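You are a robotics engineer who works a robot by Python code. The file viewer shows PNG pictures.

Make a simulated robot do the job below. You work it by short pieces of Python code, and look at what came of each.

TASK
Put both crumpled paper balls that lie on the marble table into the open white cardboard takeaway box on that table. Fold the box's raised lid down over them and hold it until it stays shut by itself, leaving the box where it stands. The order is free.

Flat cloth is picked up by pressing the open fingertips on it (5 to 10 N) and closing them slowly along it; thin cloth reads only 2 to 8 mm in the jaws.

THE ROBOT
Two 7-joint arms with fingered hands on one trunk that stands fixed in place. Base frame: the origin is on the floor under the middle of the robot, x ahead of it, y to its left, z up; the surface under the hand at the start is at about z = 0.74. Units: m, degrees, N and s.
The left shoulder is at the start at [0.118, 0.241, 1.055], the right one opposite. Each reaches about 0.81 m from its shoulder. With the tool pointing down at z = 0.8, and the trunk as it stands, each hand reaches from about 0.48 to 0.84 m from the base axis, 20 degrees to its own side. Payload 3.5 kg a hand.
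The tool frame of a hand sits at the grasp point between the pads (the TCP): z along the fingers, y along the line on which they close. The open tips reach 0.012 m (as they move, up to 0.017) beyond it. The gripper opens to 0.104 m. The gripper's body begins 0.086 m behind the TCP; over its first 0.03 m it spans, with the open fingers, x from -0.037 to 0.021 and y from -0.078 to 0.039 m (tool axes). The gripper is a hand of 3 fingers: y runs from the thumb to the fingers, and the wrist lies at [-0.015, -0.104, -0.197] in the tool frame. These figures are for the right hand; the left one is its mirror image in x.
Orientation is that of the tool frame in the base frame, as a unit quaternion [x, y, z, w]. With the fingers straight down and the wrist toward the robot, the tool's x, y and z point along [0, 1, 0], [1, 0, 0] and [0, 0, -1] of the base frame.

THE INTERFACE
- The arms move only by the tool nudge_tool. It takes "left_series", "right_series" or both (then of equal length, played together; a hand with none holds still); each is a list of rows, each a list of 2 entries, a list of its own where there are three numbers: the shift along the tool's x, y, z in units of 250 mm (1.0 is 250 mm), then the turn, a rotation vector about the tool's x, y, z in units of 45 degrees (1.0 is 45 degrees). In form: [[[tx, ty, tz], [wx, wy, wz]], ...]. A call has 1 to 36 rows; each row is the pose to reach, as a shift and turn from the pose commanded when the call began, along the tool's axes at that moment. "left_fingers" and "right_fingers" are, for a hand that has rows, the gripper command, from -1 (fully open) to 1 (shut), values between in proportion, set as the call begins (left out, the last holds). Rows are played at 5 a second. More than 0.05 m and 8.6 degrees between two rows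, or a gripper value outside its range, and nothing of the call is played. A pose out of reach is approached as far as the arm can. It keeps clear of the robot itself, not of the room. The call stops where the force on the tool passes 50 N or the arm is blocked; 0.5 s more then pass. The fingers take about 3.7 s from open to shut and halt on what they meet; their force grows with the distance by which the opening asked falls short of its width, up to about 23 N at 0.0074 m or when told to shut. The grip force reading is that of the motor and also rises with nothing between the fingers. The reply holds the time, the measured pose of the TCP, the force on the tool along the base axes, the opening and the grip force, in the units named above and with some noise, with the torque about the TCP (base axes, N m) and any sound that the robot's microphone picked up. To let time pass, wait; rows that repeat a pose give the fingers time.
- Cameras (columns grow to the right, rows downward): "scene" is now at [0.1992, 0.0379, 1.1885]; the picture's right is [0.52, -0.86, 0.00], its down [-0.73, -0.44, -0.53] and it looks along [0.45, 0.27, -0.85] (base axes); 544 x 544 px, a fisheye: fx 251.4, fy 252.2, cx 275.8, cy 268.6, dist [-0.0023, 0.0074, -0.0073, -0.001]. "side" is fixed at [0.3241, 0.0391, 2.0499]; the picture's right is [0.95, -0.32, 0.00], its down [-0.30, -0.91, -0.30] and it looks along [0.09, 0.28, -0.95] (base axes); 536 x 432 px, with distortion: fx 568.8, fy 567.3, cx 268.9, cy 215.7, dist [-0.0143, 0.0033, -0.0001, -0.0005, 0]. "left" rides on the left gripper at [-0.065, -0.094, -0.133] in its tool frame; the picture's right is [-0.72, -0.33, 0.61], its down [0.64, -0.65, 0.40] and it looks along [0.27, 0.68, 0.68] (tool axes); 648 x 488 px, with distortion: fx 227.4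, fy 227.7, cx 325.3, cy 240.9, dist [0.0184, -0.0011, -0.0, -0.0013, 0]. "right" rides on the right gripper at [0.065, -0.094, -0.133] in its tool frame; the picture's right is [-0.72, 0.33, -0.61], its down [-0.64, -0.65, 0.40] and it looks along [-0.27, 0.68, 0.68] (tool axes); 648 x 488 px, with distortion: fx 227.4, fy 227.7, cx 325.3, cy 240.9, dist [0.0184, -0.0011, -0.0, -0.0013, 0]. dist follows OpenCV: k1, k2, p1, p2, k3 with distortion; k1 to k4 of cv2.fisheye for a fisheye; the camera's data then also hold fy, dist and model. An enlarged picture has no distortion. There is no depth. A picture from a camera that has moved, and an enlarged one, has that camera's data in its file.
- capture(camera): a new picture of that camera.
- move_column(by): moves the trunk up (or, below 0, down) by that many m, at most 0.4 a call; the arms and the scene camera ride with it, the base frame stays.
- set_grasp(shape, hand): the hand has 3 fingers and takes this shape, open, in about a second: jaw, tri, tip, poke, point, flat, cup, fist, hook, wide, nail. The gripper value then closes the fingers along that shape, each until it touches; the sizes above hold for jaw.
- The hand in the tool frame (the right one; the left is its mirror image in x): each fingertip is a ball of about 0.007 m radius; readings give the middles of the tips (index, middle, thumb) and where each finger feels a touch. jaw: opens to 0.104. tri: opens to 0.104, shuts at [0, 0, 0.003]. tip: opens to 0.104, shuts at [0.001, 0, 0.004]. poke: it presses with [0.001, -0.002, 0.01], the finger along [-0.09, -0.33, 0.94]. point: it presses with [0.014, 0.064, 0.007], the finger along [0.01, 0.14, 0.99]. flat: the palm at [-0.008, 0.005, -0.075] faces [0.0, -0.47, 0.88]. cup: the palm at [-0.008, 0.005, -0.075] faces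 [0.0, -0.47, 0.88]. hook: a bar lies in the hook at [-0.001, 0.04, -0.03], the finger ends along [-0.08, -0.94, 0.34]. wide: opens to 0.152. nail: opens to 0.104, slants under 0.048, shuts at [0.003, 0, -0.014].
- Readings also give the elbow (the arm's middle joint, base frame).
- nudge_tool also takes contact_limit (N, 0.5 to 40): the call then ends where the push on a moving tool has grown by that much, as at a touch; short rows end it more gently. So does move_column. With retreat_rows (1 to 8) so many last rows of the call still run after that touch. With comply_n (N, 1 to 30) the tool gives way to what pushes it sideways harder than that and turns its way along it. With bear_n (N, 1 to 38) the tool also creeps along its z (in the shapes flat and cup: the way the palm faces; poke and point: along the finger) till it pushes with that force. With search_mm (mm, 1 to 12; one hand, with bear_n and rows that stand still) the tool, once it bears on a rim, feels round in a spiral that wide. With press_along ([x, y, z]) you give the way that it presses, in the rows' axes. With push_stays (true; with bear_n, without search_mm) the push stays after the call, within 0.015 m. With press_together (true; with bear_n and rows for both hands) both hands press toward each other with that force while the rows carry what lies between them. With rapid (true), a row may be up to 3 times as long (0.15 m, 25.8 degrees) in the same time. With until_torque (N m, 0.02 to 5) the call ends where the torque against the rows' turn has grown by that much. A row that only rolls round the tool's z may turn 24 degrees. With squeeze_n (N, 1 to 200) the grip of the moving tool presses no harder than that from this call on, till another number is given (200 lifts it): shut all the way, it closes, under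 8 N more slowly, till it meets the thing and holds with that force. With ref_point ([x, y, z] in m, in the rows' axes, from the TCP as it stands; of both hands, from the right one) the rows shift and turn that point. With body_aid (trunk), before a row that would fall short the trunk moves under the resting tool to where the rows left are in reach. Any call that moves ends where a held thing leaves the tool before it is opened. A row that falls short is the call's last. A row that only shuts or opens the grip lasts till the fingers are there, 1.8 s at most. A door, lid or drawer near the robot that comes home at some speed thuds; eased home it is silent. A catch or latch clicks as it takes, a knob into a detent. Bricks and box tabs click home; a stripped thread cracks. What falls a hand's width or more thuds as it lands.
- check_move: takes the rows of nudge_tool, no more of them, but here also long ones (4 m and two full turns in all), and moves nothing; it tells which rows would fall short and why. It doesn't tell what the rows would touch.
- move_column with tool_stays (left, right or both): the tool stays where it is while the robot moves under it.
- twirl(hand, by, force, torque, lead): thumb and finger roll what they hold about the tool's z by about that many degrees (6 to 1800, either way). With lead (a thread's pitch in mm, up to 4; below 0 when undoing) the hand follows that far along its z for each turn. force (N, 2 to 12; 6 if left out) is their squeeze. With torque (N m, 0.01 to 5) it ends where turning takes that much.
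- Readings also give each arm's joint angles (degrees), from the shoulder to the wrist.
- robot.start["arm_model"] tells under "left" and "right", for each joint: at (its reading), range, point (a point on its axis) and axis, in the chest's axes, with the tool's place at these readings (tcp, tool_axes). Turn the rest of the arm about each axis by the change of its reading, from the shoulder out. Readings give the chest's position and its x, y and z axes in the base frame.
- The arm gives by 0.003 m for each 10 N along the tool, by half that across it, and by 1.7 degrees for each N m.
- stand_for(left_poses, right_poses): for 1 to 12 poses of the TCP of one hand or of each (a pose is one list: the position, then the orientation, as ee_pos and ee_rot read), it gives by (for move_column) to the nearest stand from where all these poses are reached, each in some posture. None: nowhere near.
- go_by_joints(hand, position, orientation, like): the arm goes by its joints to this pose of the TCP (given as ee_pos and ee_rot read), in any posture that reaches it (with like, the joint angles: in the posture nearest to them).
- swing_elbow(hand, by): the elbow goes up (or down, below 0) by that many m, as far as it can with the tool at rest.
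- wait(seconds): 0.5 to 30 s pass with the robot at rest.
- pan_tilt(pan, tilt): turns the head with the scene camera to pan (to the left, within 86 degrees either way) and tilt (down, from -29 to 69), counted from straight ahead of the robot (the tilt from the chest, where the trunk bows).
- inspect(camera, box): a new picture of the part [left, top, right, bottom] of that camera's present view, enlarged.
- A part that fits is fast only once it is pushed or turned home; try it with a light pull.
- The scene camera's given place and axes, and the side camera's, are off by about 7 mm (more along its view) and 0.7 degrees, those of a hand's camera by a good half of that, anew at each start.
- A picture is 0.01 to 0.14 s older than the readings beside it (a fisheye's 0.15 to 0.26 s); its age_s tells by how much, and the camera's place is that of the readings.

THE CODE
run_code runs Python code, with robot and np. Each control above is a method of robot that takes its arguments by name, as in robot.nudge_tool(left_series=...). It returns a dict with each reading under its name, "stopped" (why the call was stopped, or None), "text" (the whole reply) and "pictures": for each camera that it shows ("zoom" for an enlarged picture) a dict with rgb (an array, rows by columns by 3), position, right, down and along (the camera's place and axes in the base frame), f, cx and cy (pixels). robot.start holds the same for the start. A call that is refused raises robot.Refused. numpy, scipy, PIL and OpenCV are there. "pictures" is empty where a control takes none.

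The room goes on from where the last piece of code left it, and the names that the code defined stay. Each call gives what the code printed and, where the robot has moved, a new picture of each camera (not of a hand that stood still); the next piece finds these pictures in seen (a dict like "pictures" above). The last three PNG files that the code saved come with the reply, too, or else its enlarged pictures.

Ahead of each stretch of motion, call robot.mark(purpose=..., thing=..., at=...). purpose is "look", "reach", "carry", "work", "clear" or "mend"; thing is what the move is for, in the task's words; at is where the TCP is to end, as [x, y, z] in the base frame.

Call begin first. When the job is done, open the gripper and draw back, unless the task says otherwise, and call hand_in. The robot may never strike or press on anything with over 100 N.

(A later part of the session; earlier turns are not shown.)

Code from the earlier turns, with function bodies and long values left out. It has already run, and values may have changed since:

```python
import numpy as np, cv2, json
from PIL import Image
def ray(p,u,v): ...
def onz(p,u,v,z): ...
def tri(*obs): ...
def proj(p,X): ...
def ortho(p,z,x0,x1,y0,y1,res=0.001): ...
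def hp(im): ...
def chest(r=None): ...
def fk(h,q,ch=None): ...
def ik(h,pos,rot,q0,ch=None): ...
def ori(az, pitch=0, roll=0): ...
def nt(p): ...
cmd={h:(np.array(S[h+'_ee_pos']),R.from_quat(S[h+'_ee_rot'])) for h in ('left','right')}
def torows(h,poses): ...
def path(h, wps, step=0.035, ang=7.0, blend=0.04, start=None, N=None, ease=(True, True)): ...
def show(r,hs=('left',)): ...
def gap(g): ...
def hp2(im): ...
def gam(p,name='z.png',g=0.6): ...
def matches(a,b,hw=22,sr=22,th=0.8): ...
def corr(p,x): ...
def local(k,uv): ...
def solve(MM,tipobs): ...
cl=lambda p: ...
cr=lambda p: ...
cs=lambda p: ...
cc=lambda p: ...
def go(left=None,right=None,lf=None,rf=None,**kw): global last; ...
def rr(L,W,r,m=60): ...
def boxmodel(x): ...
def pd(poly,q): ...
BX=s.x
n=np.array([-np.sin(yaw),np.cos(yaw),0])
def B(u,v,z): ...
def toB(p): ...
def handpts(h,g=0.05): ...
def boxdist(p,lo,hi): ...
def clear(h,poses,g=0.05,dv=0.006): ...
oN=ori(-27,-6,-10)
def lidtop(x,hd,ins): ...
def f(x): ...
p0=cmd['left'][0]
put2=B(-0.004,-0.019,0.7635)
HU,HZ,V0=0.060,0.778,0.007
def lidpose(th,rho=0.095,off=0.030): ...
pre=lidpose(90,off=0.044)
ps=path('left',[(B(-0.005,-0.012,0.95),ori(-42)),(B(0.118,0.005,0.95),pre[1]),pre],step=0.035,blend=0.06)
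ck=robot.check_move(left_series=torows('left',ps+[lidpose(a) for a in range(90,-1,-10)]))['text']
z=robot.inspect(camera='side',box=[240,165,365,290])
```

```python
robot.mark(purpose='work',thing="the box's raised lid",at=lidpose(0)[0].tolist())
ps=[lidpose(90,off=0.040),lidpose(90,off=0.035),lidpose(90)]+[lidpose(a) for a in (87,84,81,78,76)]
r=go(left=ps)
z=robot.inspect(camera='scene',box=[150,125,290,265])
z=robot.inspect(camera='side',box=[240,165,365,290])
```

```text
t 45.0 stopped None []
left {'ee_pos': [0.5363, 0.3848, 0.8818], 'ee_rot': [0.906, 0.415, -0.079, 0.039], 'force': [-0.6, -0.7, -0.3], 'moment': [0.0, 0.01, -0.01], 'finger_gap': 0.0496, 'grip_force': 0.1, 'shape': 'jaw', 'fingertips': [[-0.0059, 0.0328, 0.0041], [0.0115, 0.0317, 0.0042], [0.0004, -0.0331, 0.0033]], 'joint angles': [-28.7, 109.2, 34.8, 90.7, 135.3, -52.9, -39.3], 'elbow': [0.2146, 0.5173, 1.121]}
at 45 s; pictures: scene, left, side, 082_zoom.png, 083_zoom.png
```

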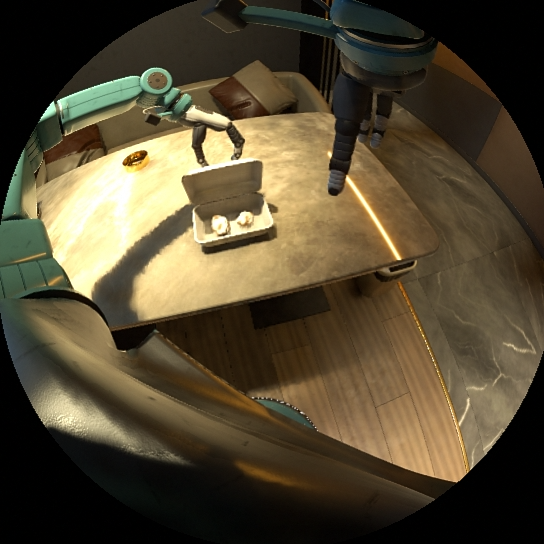

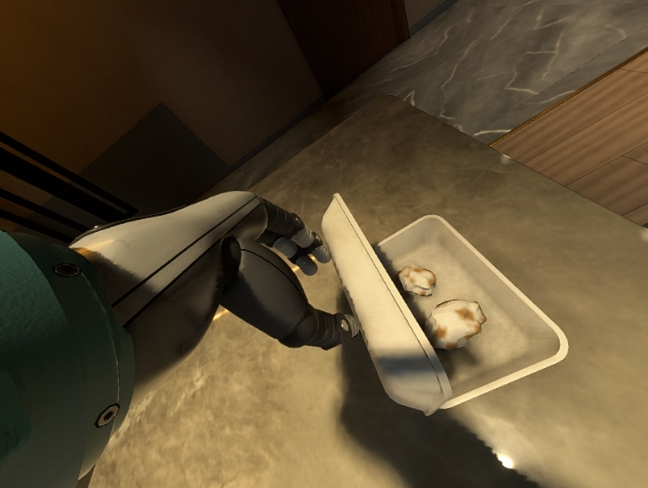

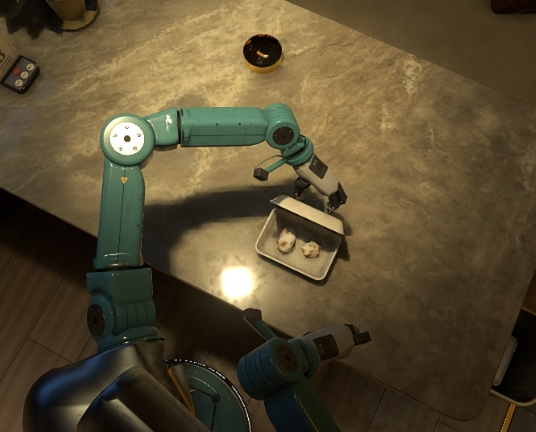

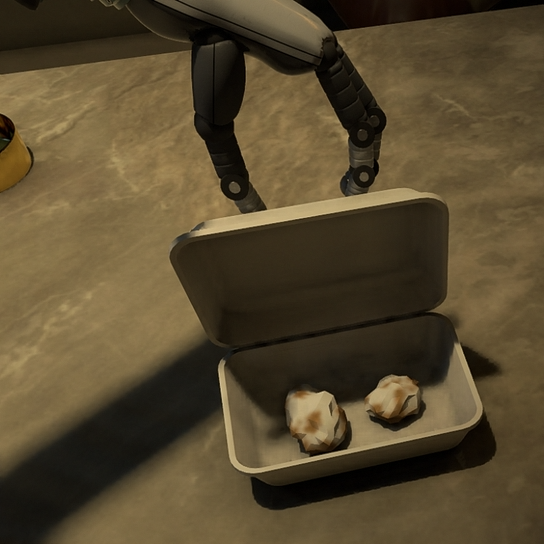

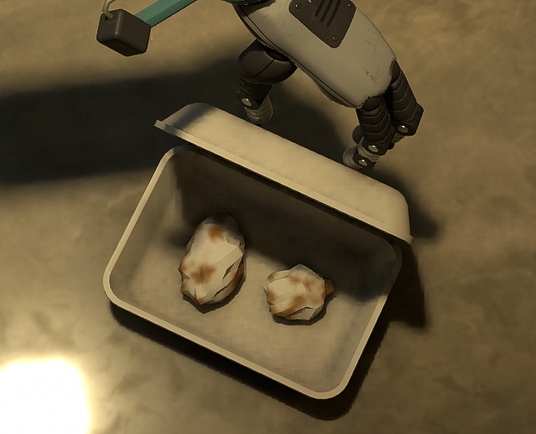

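```python
ps=[lidpose(a) for a in (73,69,65,61,57,53,50)]
r=go(left=ps)
z=robot.inspect(camera='scene',box=[150,125,290,265])
z=robot.inspect(camera='side',box=[240,165,365,290])
```

```text
t 46.7 stopped None []
left {'ee_pos': [0.5043, 0.3525, 0.875], 'ee_rot': [0.908, 0.415, -0.053, 0.027], 'force': [0.0, 0.0, 0.6], 'moment': [0.03, 0.01, -0.01], 'finger_gap': 0.0496, 'grip_force': 0.0, 'shape': 'jaw', 'fingertips': [[-0.0059, 0.0328, 0.0041], [0.0115, 0.0317, 0.0042], [0.0004, -0.0331, 0.0033]], 'joint angles': [-18.8, 102.9, 29.2, 106.4, 120.3, -48.7, -25.6], 'elbow': [0.1843, 0.5287, 1.1062]}
at 47 s; pictures: scene, left, side, 086_zoom.png, 087_zoom.png
```

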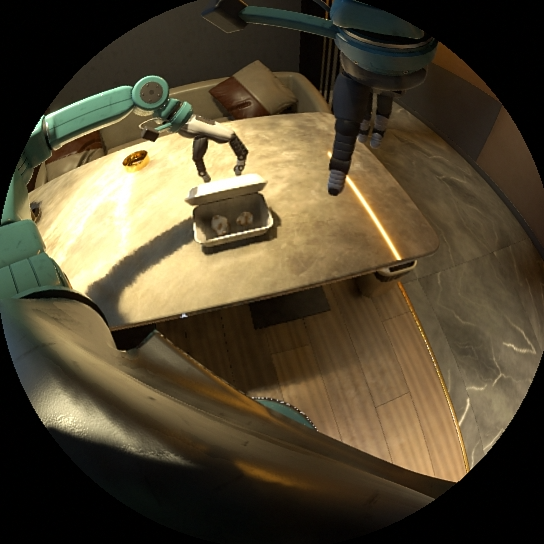

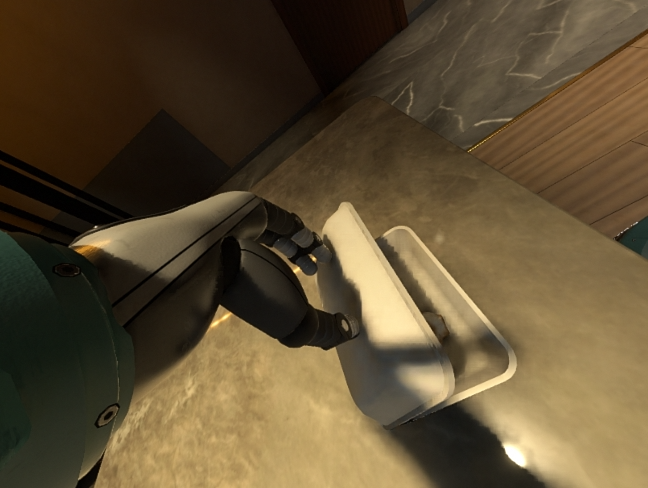

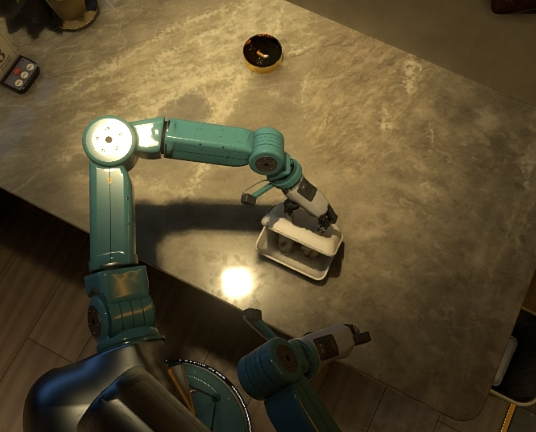

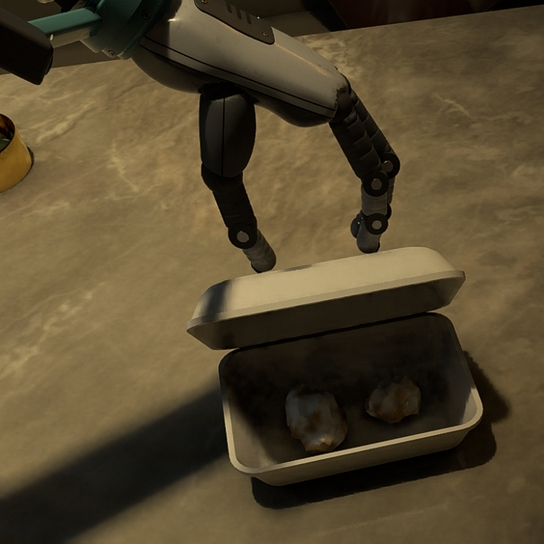

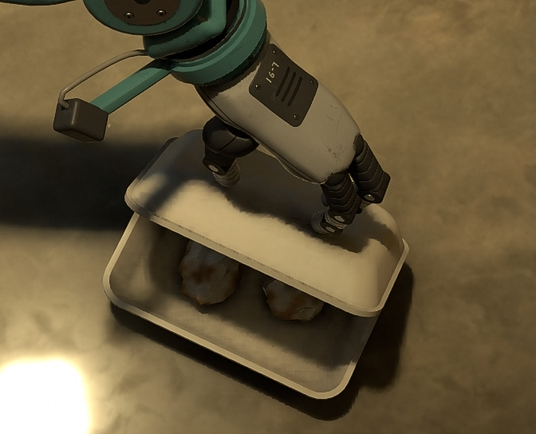

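```python
r=go(left=[lidpose(a) for a in (47,42,36,30,24,18,13,9)])
ps=[lidpose(a) for a in (7,5.5,4,3,2,1,0)]
pe,oe=ps[-1]
ps+=[(pe-[0,0,0.0015*k],oe) for k in range(1,6)]
r=go(left=ps,contact_limit=2.5)
print(r['text'].split('\n')[:3])
z=robot.inspect(camera='scene',box=[170,160,290,270])
z=robot.inspect(camera='right',box=[0,100,220,290])
z=robot.inspect(camera='left',box=[260,180,520,440])
```

```text
t 48.7 stopped None []
left {'ee_pos': [0.4686, 0.3165, 0.8282], 'ee_rot': [0.91, 0.414, -0.01, 0.009], 'force': [0.8, -0.2, -0.1], 'moment': [0.02, -0.01, -0.02], 'finger_gap': 0.0496, 'grip_force': 0.0, 'shape': 'jaw', 'fingertips': [[-0.0059, 0.0328, 0.0041], [0.0115, 0.0317, 0.0042], [0.0004, -0.0331, 0.0033]], 'joint angles': [-15.8, 97.3, 21.6, 122.8, 96.0, -41.0, -7.7], 'elbow': [0.1653, 0.5383, 1.0825]}
t 50.5 stopped stopped in row 6 (left hand): the force on the tool changed by as much as was asked; the commanded pose now lies on the row's line, as far along as the tool got ['left_touch: [-, -, [-0.0039, -0.0384, 0.0122]]']
left {'ee_pos': [0.4657, 0.3134, 0.8175], 'ee_rot': [0.91, 0.414, -0.002, 0.002], 'force': [0.0, 0.7, 0.9], 'moment': [0.06, 0.01, -0.01], 'finger_gap': 0.0497, 'grip_force': 0.0, 'shape': 'jaw', 'fingertips': [[-0.0059, 0.0328, 0.0041], [0.0115, 0.0317, 0.0042], [0.0004, -0.0331, 0.0033]], 'touch': [None, None, [-0.0039, -0.0384, 0.0122]], 'joint angles': [-16.8, 97.6, 20.4, 124.3, 91.8, -39.1, -5.0], 'elbow': [0.1642, 0.5371, 1.0818]}
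['time: 50.5', 'left_ee_pos: [0.4657, 0.3134, 0.8175]', 'left_ee_rot: [0.91, 0.414, -0.002, 0.002]']
at 50 s; pictures: scene, left, side, 091_zoom.png, 092_zoom.png, 093_zoom.png
```

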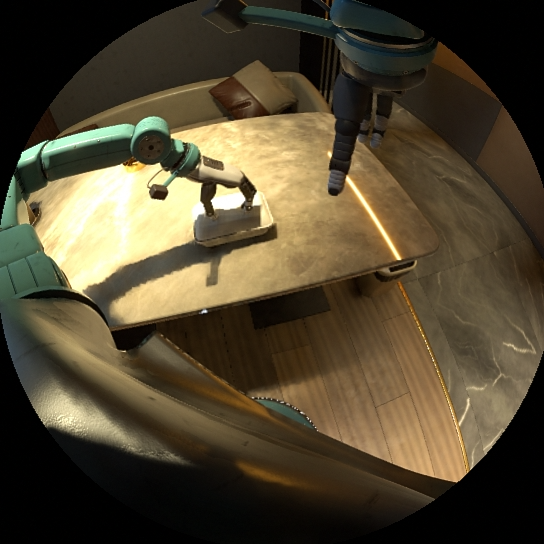

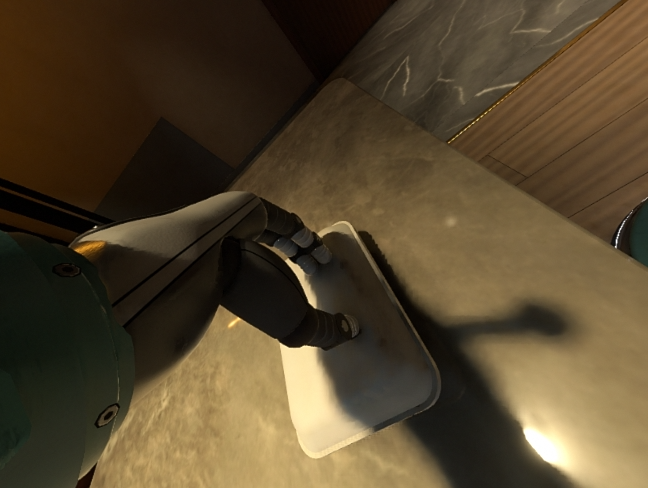

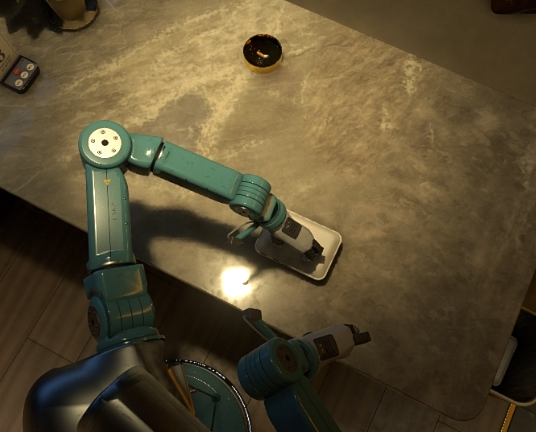

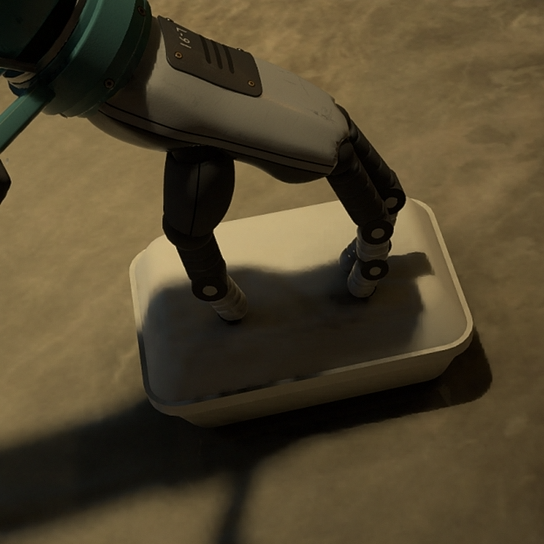

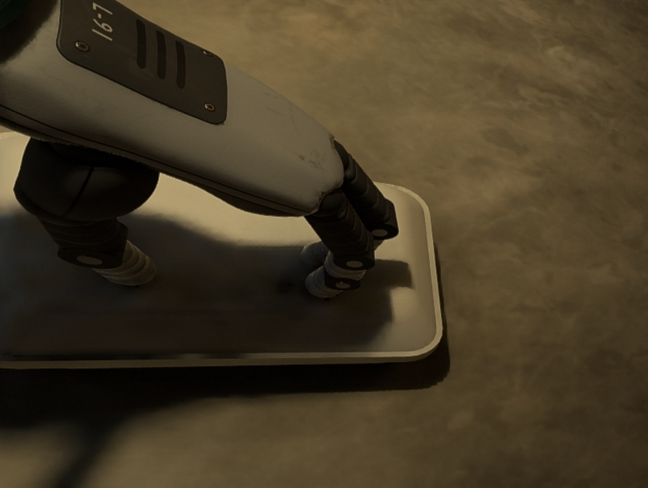

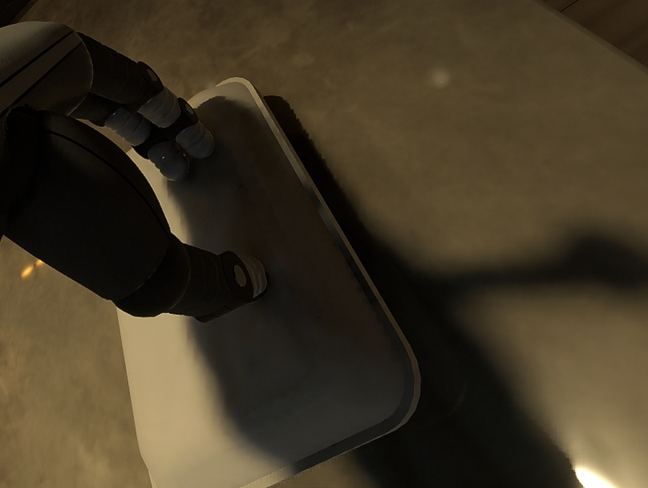

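```python
robot.mark(purpose='work',thing="the box's lid (hold it shut)",at=cmd['left'][0].tolist())
r=go(left=[cmd['left']]*8,bear_n=3,push_stays=True)
print(r['text'])
r=robot.wait(seconds=10);last=r;show(r)
z=robot.inspect(camera='scene',box=[182,175,282,265]);H0=z['pictures']['zoom'];gam(H0,'h0.png',0.7)
z=robot.inspect(camera='right',box=[0,100,220,290]);H1=z['pictures']['zoom'];gam(H1,'h1.png',0.7)
```

```text
t 52.2 stopped None ['left_touch: [-, -, [-0.0038, -0.0357, 0.0124]]']
left {'ee_pos': [0.4657, 0.3134, 0.8172], 'ee_rot': [0.91, 0.414, -0.002, 0.002], 'force': [1.0, -0.8, 2.1], 'mean force': [0.45, -0.25, 2.76], 'still pressing with': 3, 'moment': [0.02, 0.05, -0.04], 'finger_gap': 0.0495, 'grip_force': 0.1, 'shape': 'jaw', 'fingertips': [[-0.0059, 0.0328, 0.0041], [0.0115, 0.0317, 0.0042], [0.0003, -0.0315, 0.0024]], 'touch': [None, None, [-0.0038, -0.0357, 0.0124]], 'joint angles': [-16.9, 97.7, 20.4, 124.2, 91.9, -39.0, -5.0], 'elbow': [0.1679, 0.5361, 1.0832]}
time: 52.2
left_ee_pos: [0.4657, 0.3134, 0.8172]
left_ee_rot: [0.91, 0.414, -0.002, 0.002]
left_force: [1.0, -0.8, 2.1]
left_mean force: [0.45, -0.25, 2.76]
left_still pressing with: 3
left_moment: [0.02, 0.05, -0.04]
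left_finger_gap: 0.0495
left_grip_force: 0.1
left_shape: jaw
left_fingertips: [[-0.0059, 0.0328, 0.0041], [0.0115, 0.0317, 0.0042], [0.0003, -0.0315, 0.0024]]
left_touch: [-, -, [-0.0038, -0.0357, 0.0124]]
left_joint angles: [-16.9, 97.7, 20.4, 124.2, 91.9, -39.0, -5.0]
left_elbow: [0.1679, 0.5361, 1.0832]
right_ee_pos: [0.4356, 0.0852, 1.0449]
right_ee_rot: [0.707, 0.707, -0.001, 0.0]
right_force: [0.4, -0.4, 0.3]
right_mean force: [-0.04, 0.05, 0.02]
right_moment: [0.03, -0.01, -0.02]
right_finger_gap: 0.1037
right_grip_force: 0.1
right_shape: jaw
right_fingertips: [[0.0065, 0.058, 0.0031], [-0.0104, 0.0591, 0.0044], [0.0002, -0.0586, 0.0019]]
right_joint angles: [133.9, -1.9, -78.0, 98.8, -97.2, 103.4, -81.1]
right_elbow: [0.3791, -0.2021, 1.202]
left joints allow a turn about the tool's z of: [180.0, -150.0]
trunk travel left (down, up): [-0.154, 0.6]
chest position: [0.0979, -0.0003, 1.0603]
chest axes: [[0.9621, 0.0, -0.2727], [0.0, 1.0, 0.0002], [0.2727, -0.0001, 0.9621]]
head pan, tilt: [31.1, 58.0]
t 62.2 stopped None ['left_touch: [[-0.0099, 0.0343, 0.0123], [0.0084, 0.031, 0.0123], [-0.0046, -0.0371, 0.0117]]']
left {'ee_pos': [0.4653, 0.3132, 0.817], 'ee_rot': [0.91, 0.414, -0.004, 0.002], 'force': [-0.8, -0.1, 3.7], 'mean force': [0.26, -0.17, 3.13], 'still pressing with': 3, 'moment': [0.03, 0.08, 0.01], 'finger_gap': 0.0505, 'grip_force': 0.1, 'shape': 'jaw', 'fingertips': [[-0.0059, 0.0328, 0.0041], [0.0115, 0.0317, 0.0042], [0.0009, -0.0331, 0.0035]], 'touch': [[-0.0099, 0.0343, 0.0123], [0.0084, 0.031, 0.0123], [-0.0046, -0.0371, 0.0117]], 'joint angles': [-17.0, 97.8, 20.3, 124.2, 91.8, -38.9, -4.9], 'elbow': [0.1691, 0.5359, 1.0827]}
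at 62 s; pictures: scene, side, h0.png, h1.png
```

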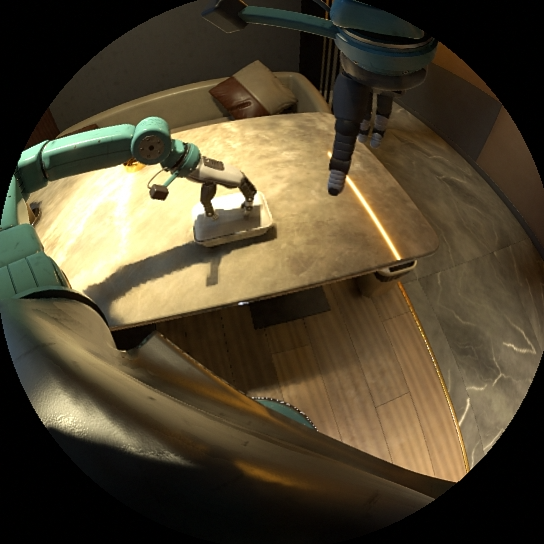

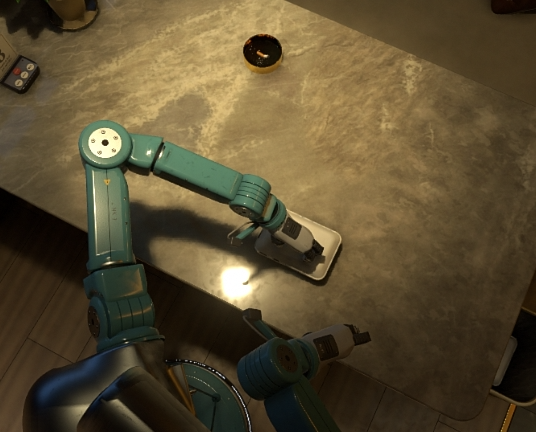

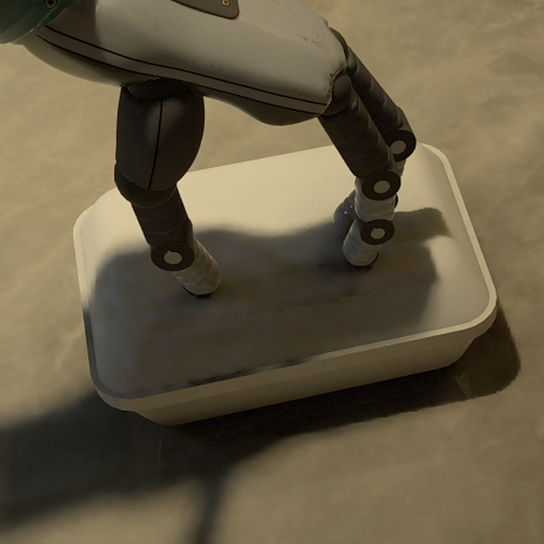

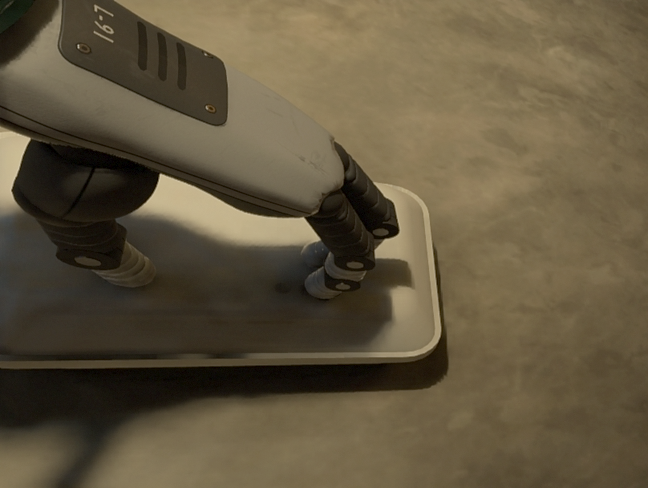

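```python
p0,o0=cmd['left']
up=p0+np.array([0,0,0.022])+0.005*n
robot.mark(purpose='clear',thing="the box's lid",at=up.tolist())
r=go(left=path('left',[(up,o0)],step=0.008))
r=robot.wait(seconds=2);last=r
z=robot.inspect(camera='scene',box=[182,175,282,265]);H2=z['pictures']['zoom'];gam(H2,'h0.png',0.7)
z=robot.inspect(camera='right',box=[0,100,220,290]);H3=z['pictures']['zoom'];gam(H3,'h1.png',0.7)
```

```text
t 63.8 stopped None []
left {'ee_pos': [0.4706, 0.3165, 0.8377], 'ee_rot': [0.91, 0.414, -0.002, 0.002], 'force': [0.3, 1.2, -0.2], 'moment': [0.03, -0.02, -0.01], 'finger_gap': 0.0497, 'grip_force': 0.0, 'shape': 'jaw', 'fingertips': [[-0.0059, 0.0328, 0.0041], [0.0111, 0.0325, 0.0043], [0.0008, -0.0325, 0.003]], 'joint angles': [-13.8, 97.1, 21.7, 123.4, 95.3, -42.9, -6.7], 'elbow': [0.1633, 0.5368, 1.0826]}
at 66 s; pictures: scene, left, side, h0.png, h1.png
```

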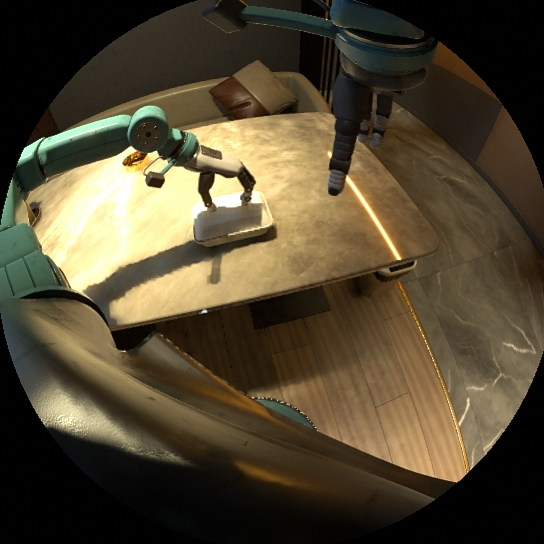

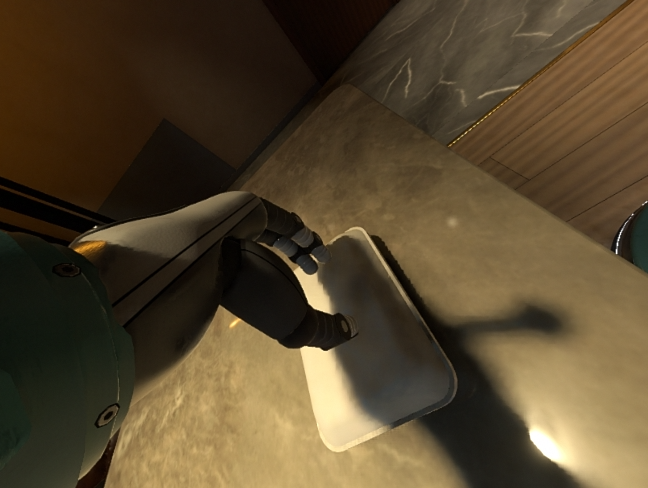

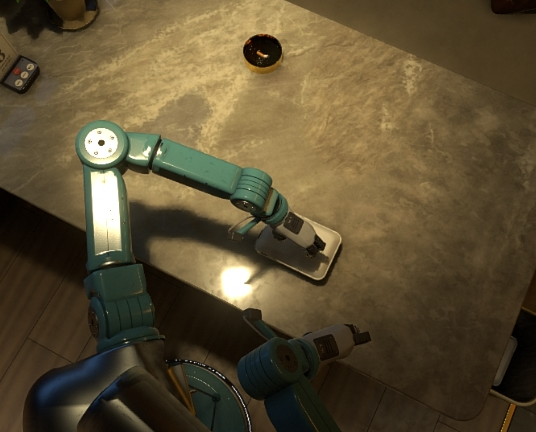

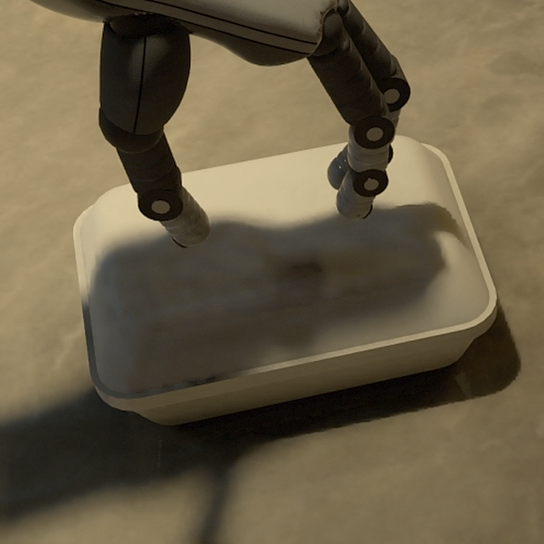

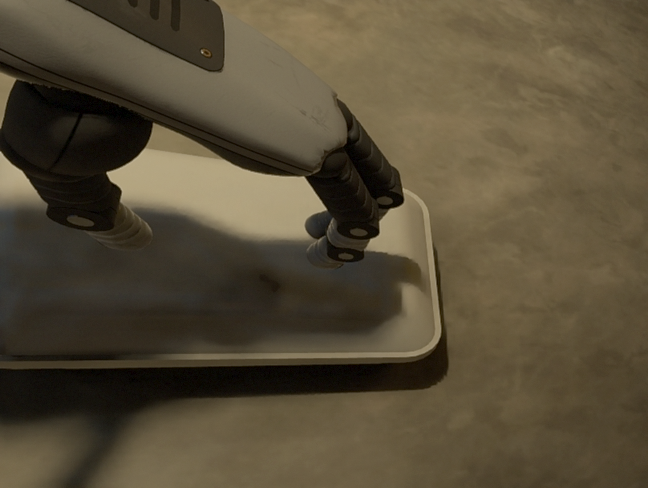

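```python
end=B(-0.06,-0.09,0.97)
ps=path('left',[(end,ori(-30))],step=0.03)
ck=robot.check_move(left_series=torows('left',ps))['text'];print(ck)
if ck.startswith('every'):
    robot.mark(purpose='clear',thing='the shut takeaway box',at=end.tolist())
    r=go(left=ps,lf=-1)
    r=robot.wait(seconds=3);last=r;show(r)
z=robot.inspect(camera='scene',box=[182,175,282,265]);H4=z['pictures']['zoom'];gam(H4,'h0.png',0.7)
z=robot.inspect(camera='side',box=[235,120,375,290]);H5=z['pictures']['zoom']
im=H5['rgb'].copy();cv2.polylines(im,[(proj(cs(H5),boxmodel(BX)[0])*8).astype(np.int32)],False,(0,255,0),1,cv2.LINE_AA,3)
Image.fromarray(im).save('h1.png')
```

```text
every row is in reach
left fingertips at the last pose, as now bent (base frame): [[0.401, 0.341, 0.965], [0.41, 0.355, 0.965], [0.348, 0.38, 0.966]]
t 68.1 stopped None []
left {'ee_pos': [0.3759, 0.3638, 0.9681], 'ee_rot': [0.865, 0.502, -0.001, 0.002], 'force': [0.5, 0.8, -0.7], 'moment': [-0.01, -0.01, -0.01], 'finger_gap': 0.1031, 'grip_force': 0.1, 'shape': 'jaw', 'fingertips': [[-0.0059, 0.0539, 0.0041], [0.0106, 0.0592, 0.0046], [0.0, -0.0601, 0.0024]], 'joint angles': [2.2, 70.9, 54.6, 134.0, 100.2, -94.6, 6.5], 'elbow': [0.1149, 0.5335, 0.9753]}
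t 71.1 stopped None []
left {'ee_pos': [0.376, 0.3638, 0.968], 'ee_rot': [0.865, 0.502, -0.002, 0.001], 'force': [-0.6, -0.2, -0.2], 'mean force': [0.03, -0.03, 0.1], 'moment': [0.01, 0.01, 0.02], 'finger_gap': 0.1031, 'grip_force': 0.1, 'shape': 'jaw', 'fingertips': [[-0.0059, 0.0539, 0.0041], [0.0106, 0.0592, 0.0046], [0.0, -0.0601, 0.0024]], 'joint angles': [2.2, 70.9, 54.6, 134.0, 100.2, -94.6, 6.5], 'elbow': [0.1149, 0.5335, 0.9753]}
at 71 s; pictures: scene, left, side, h0.png, h1.png
```

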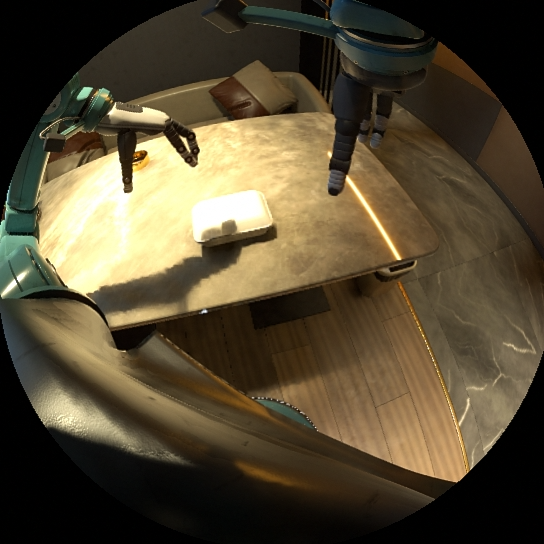

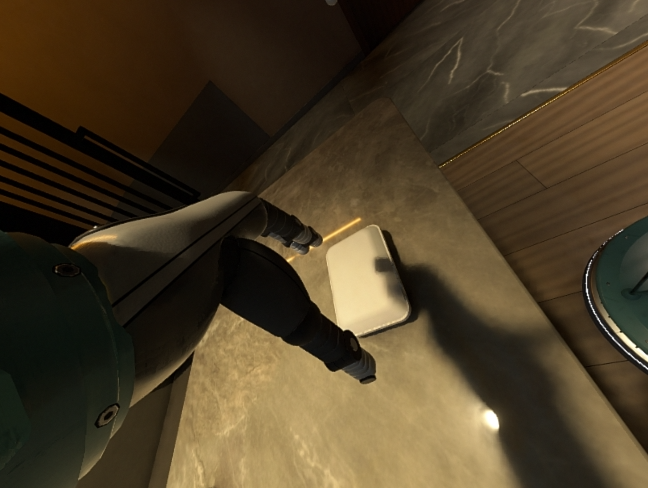

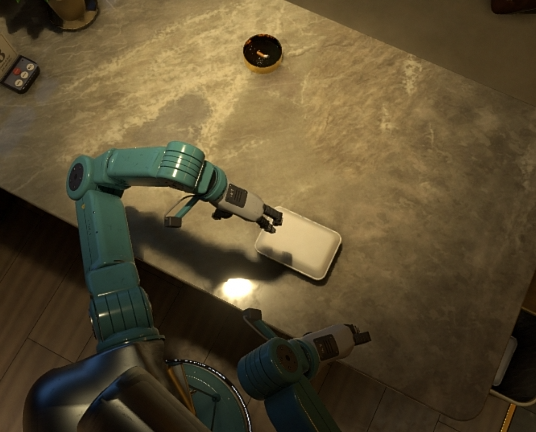

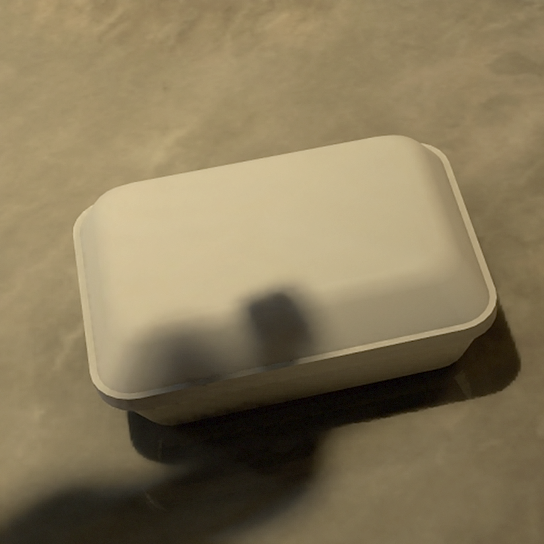

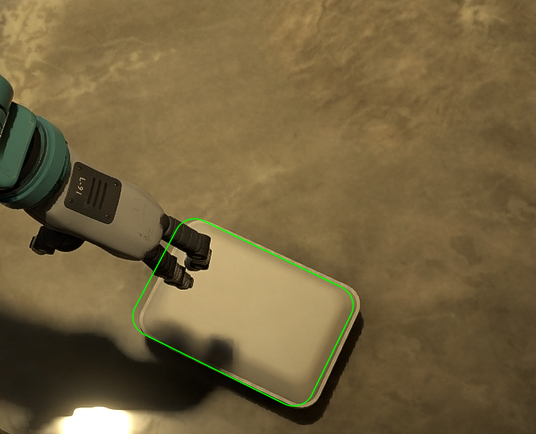

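Request:
hand_in()

```text
Handed in.
```

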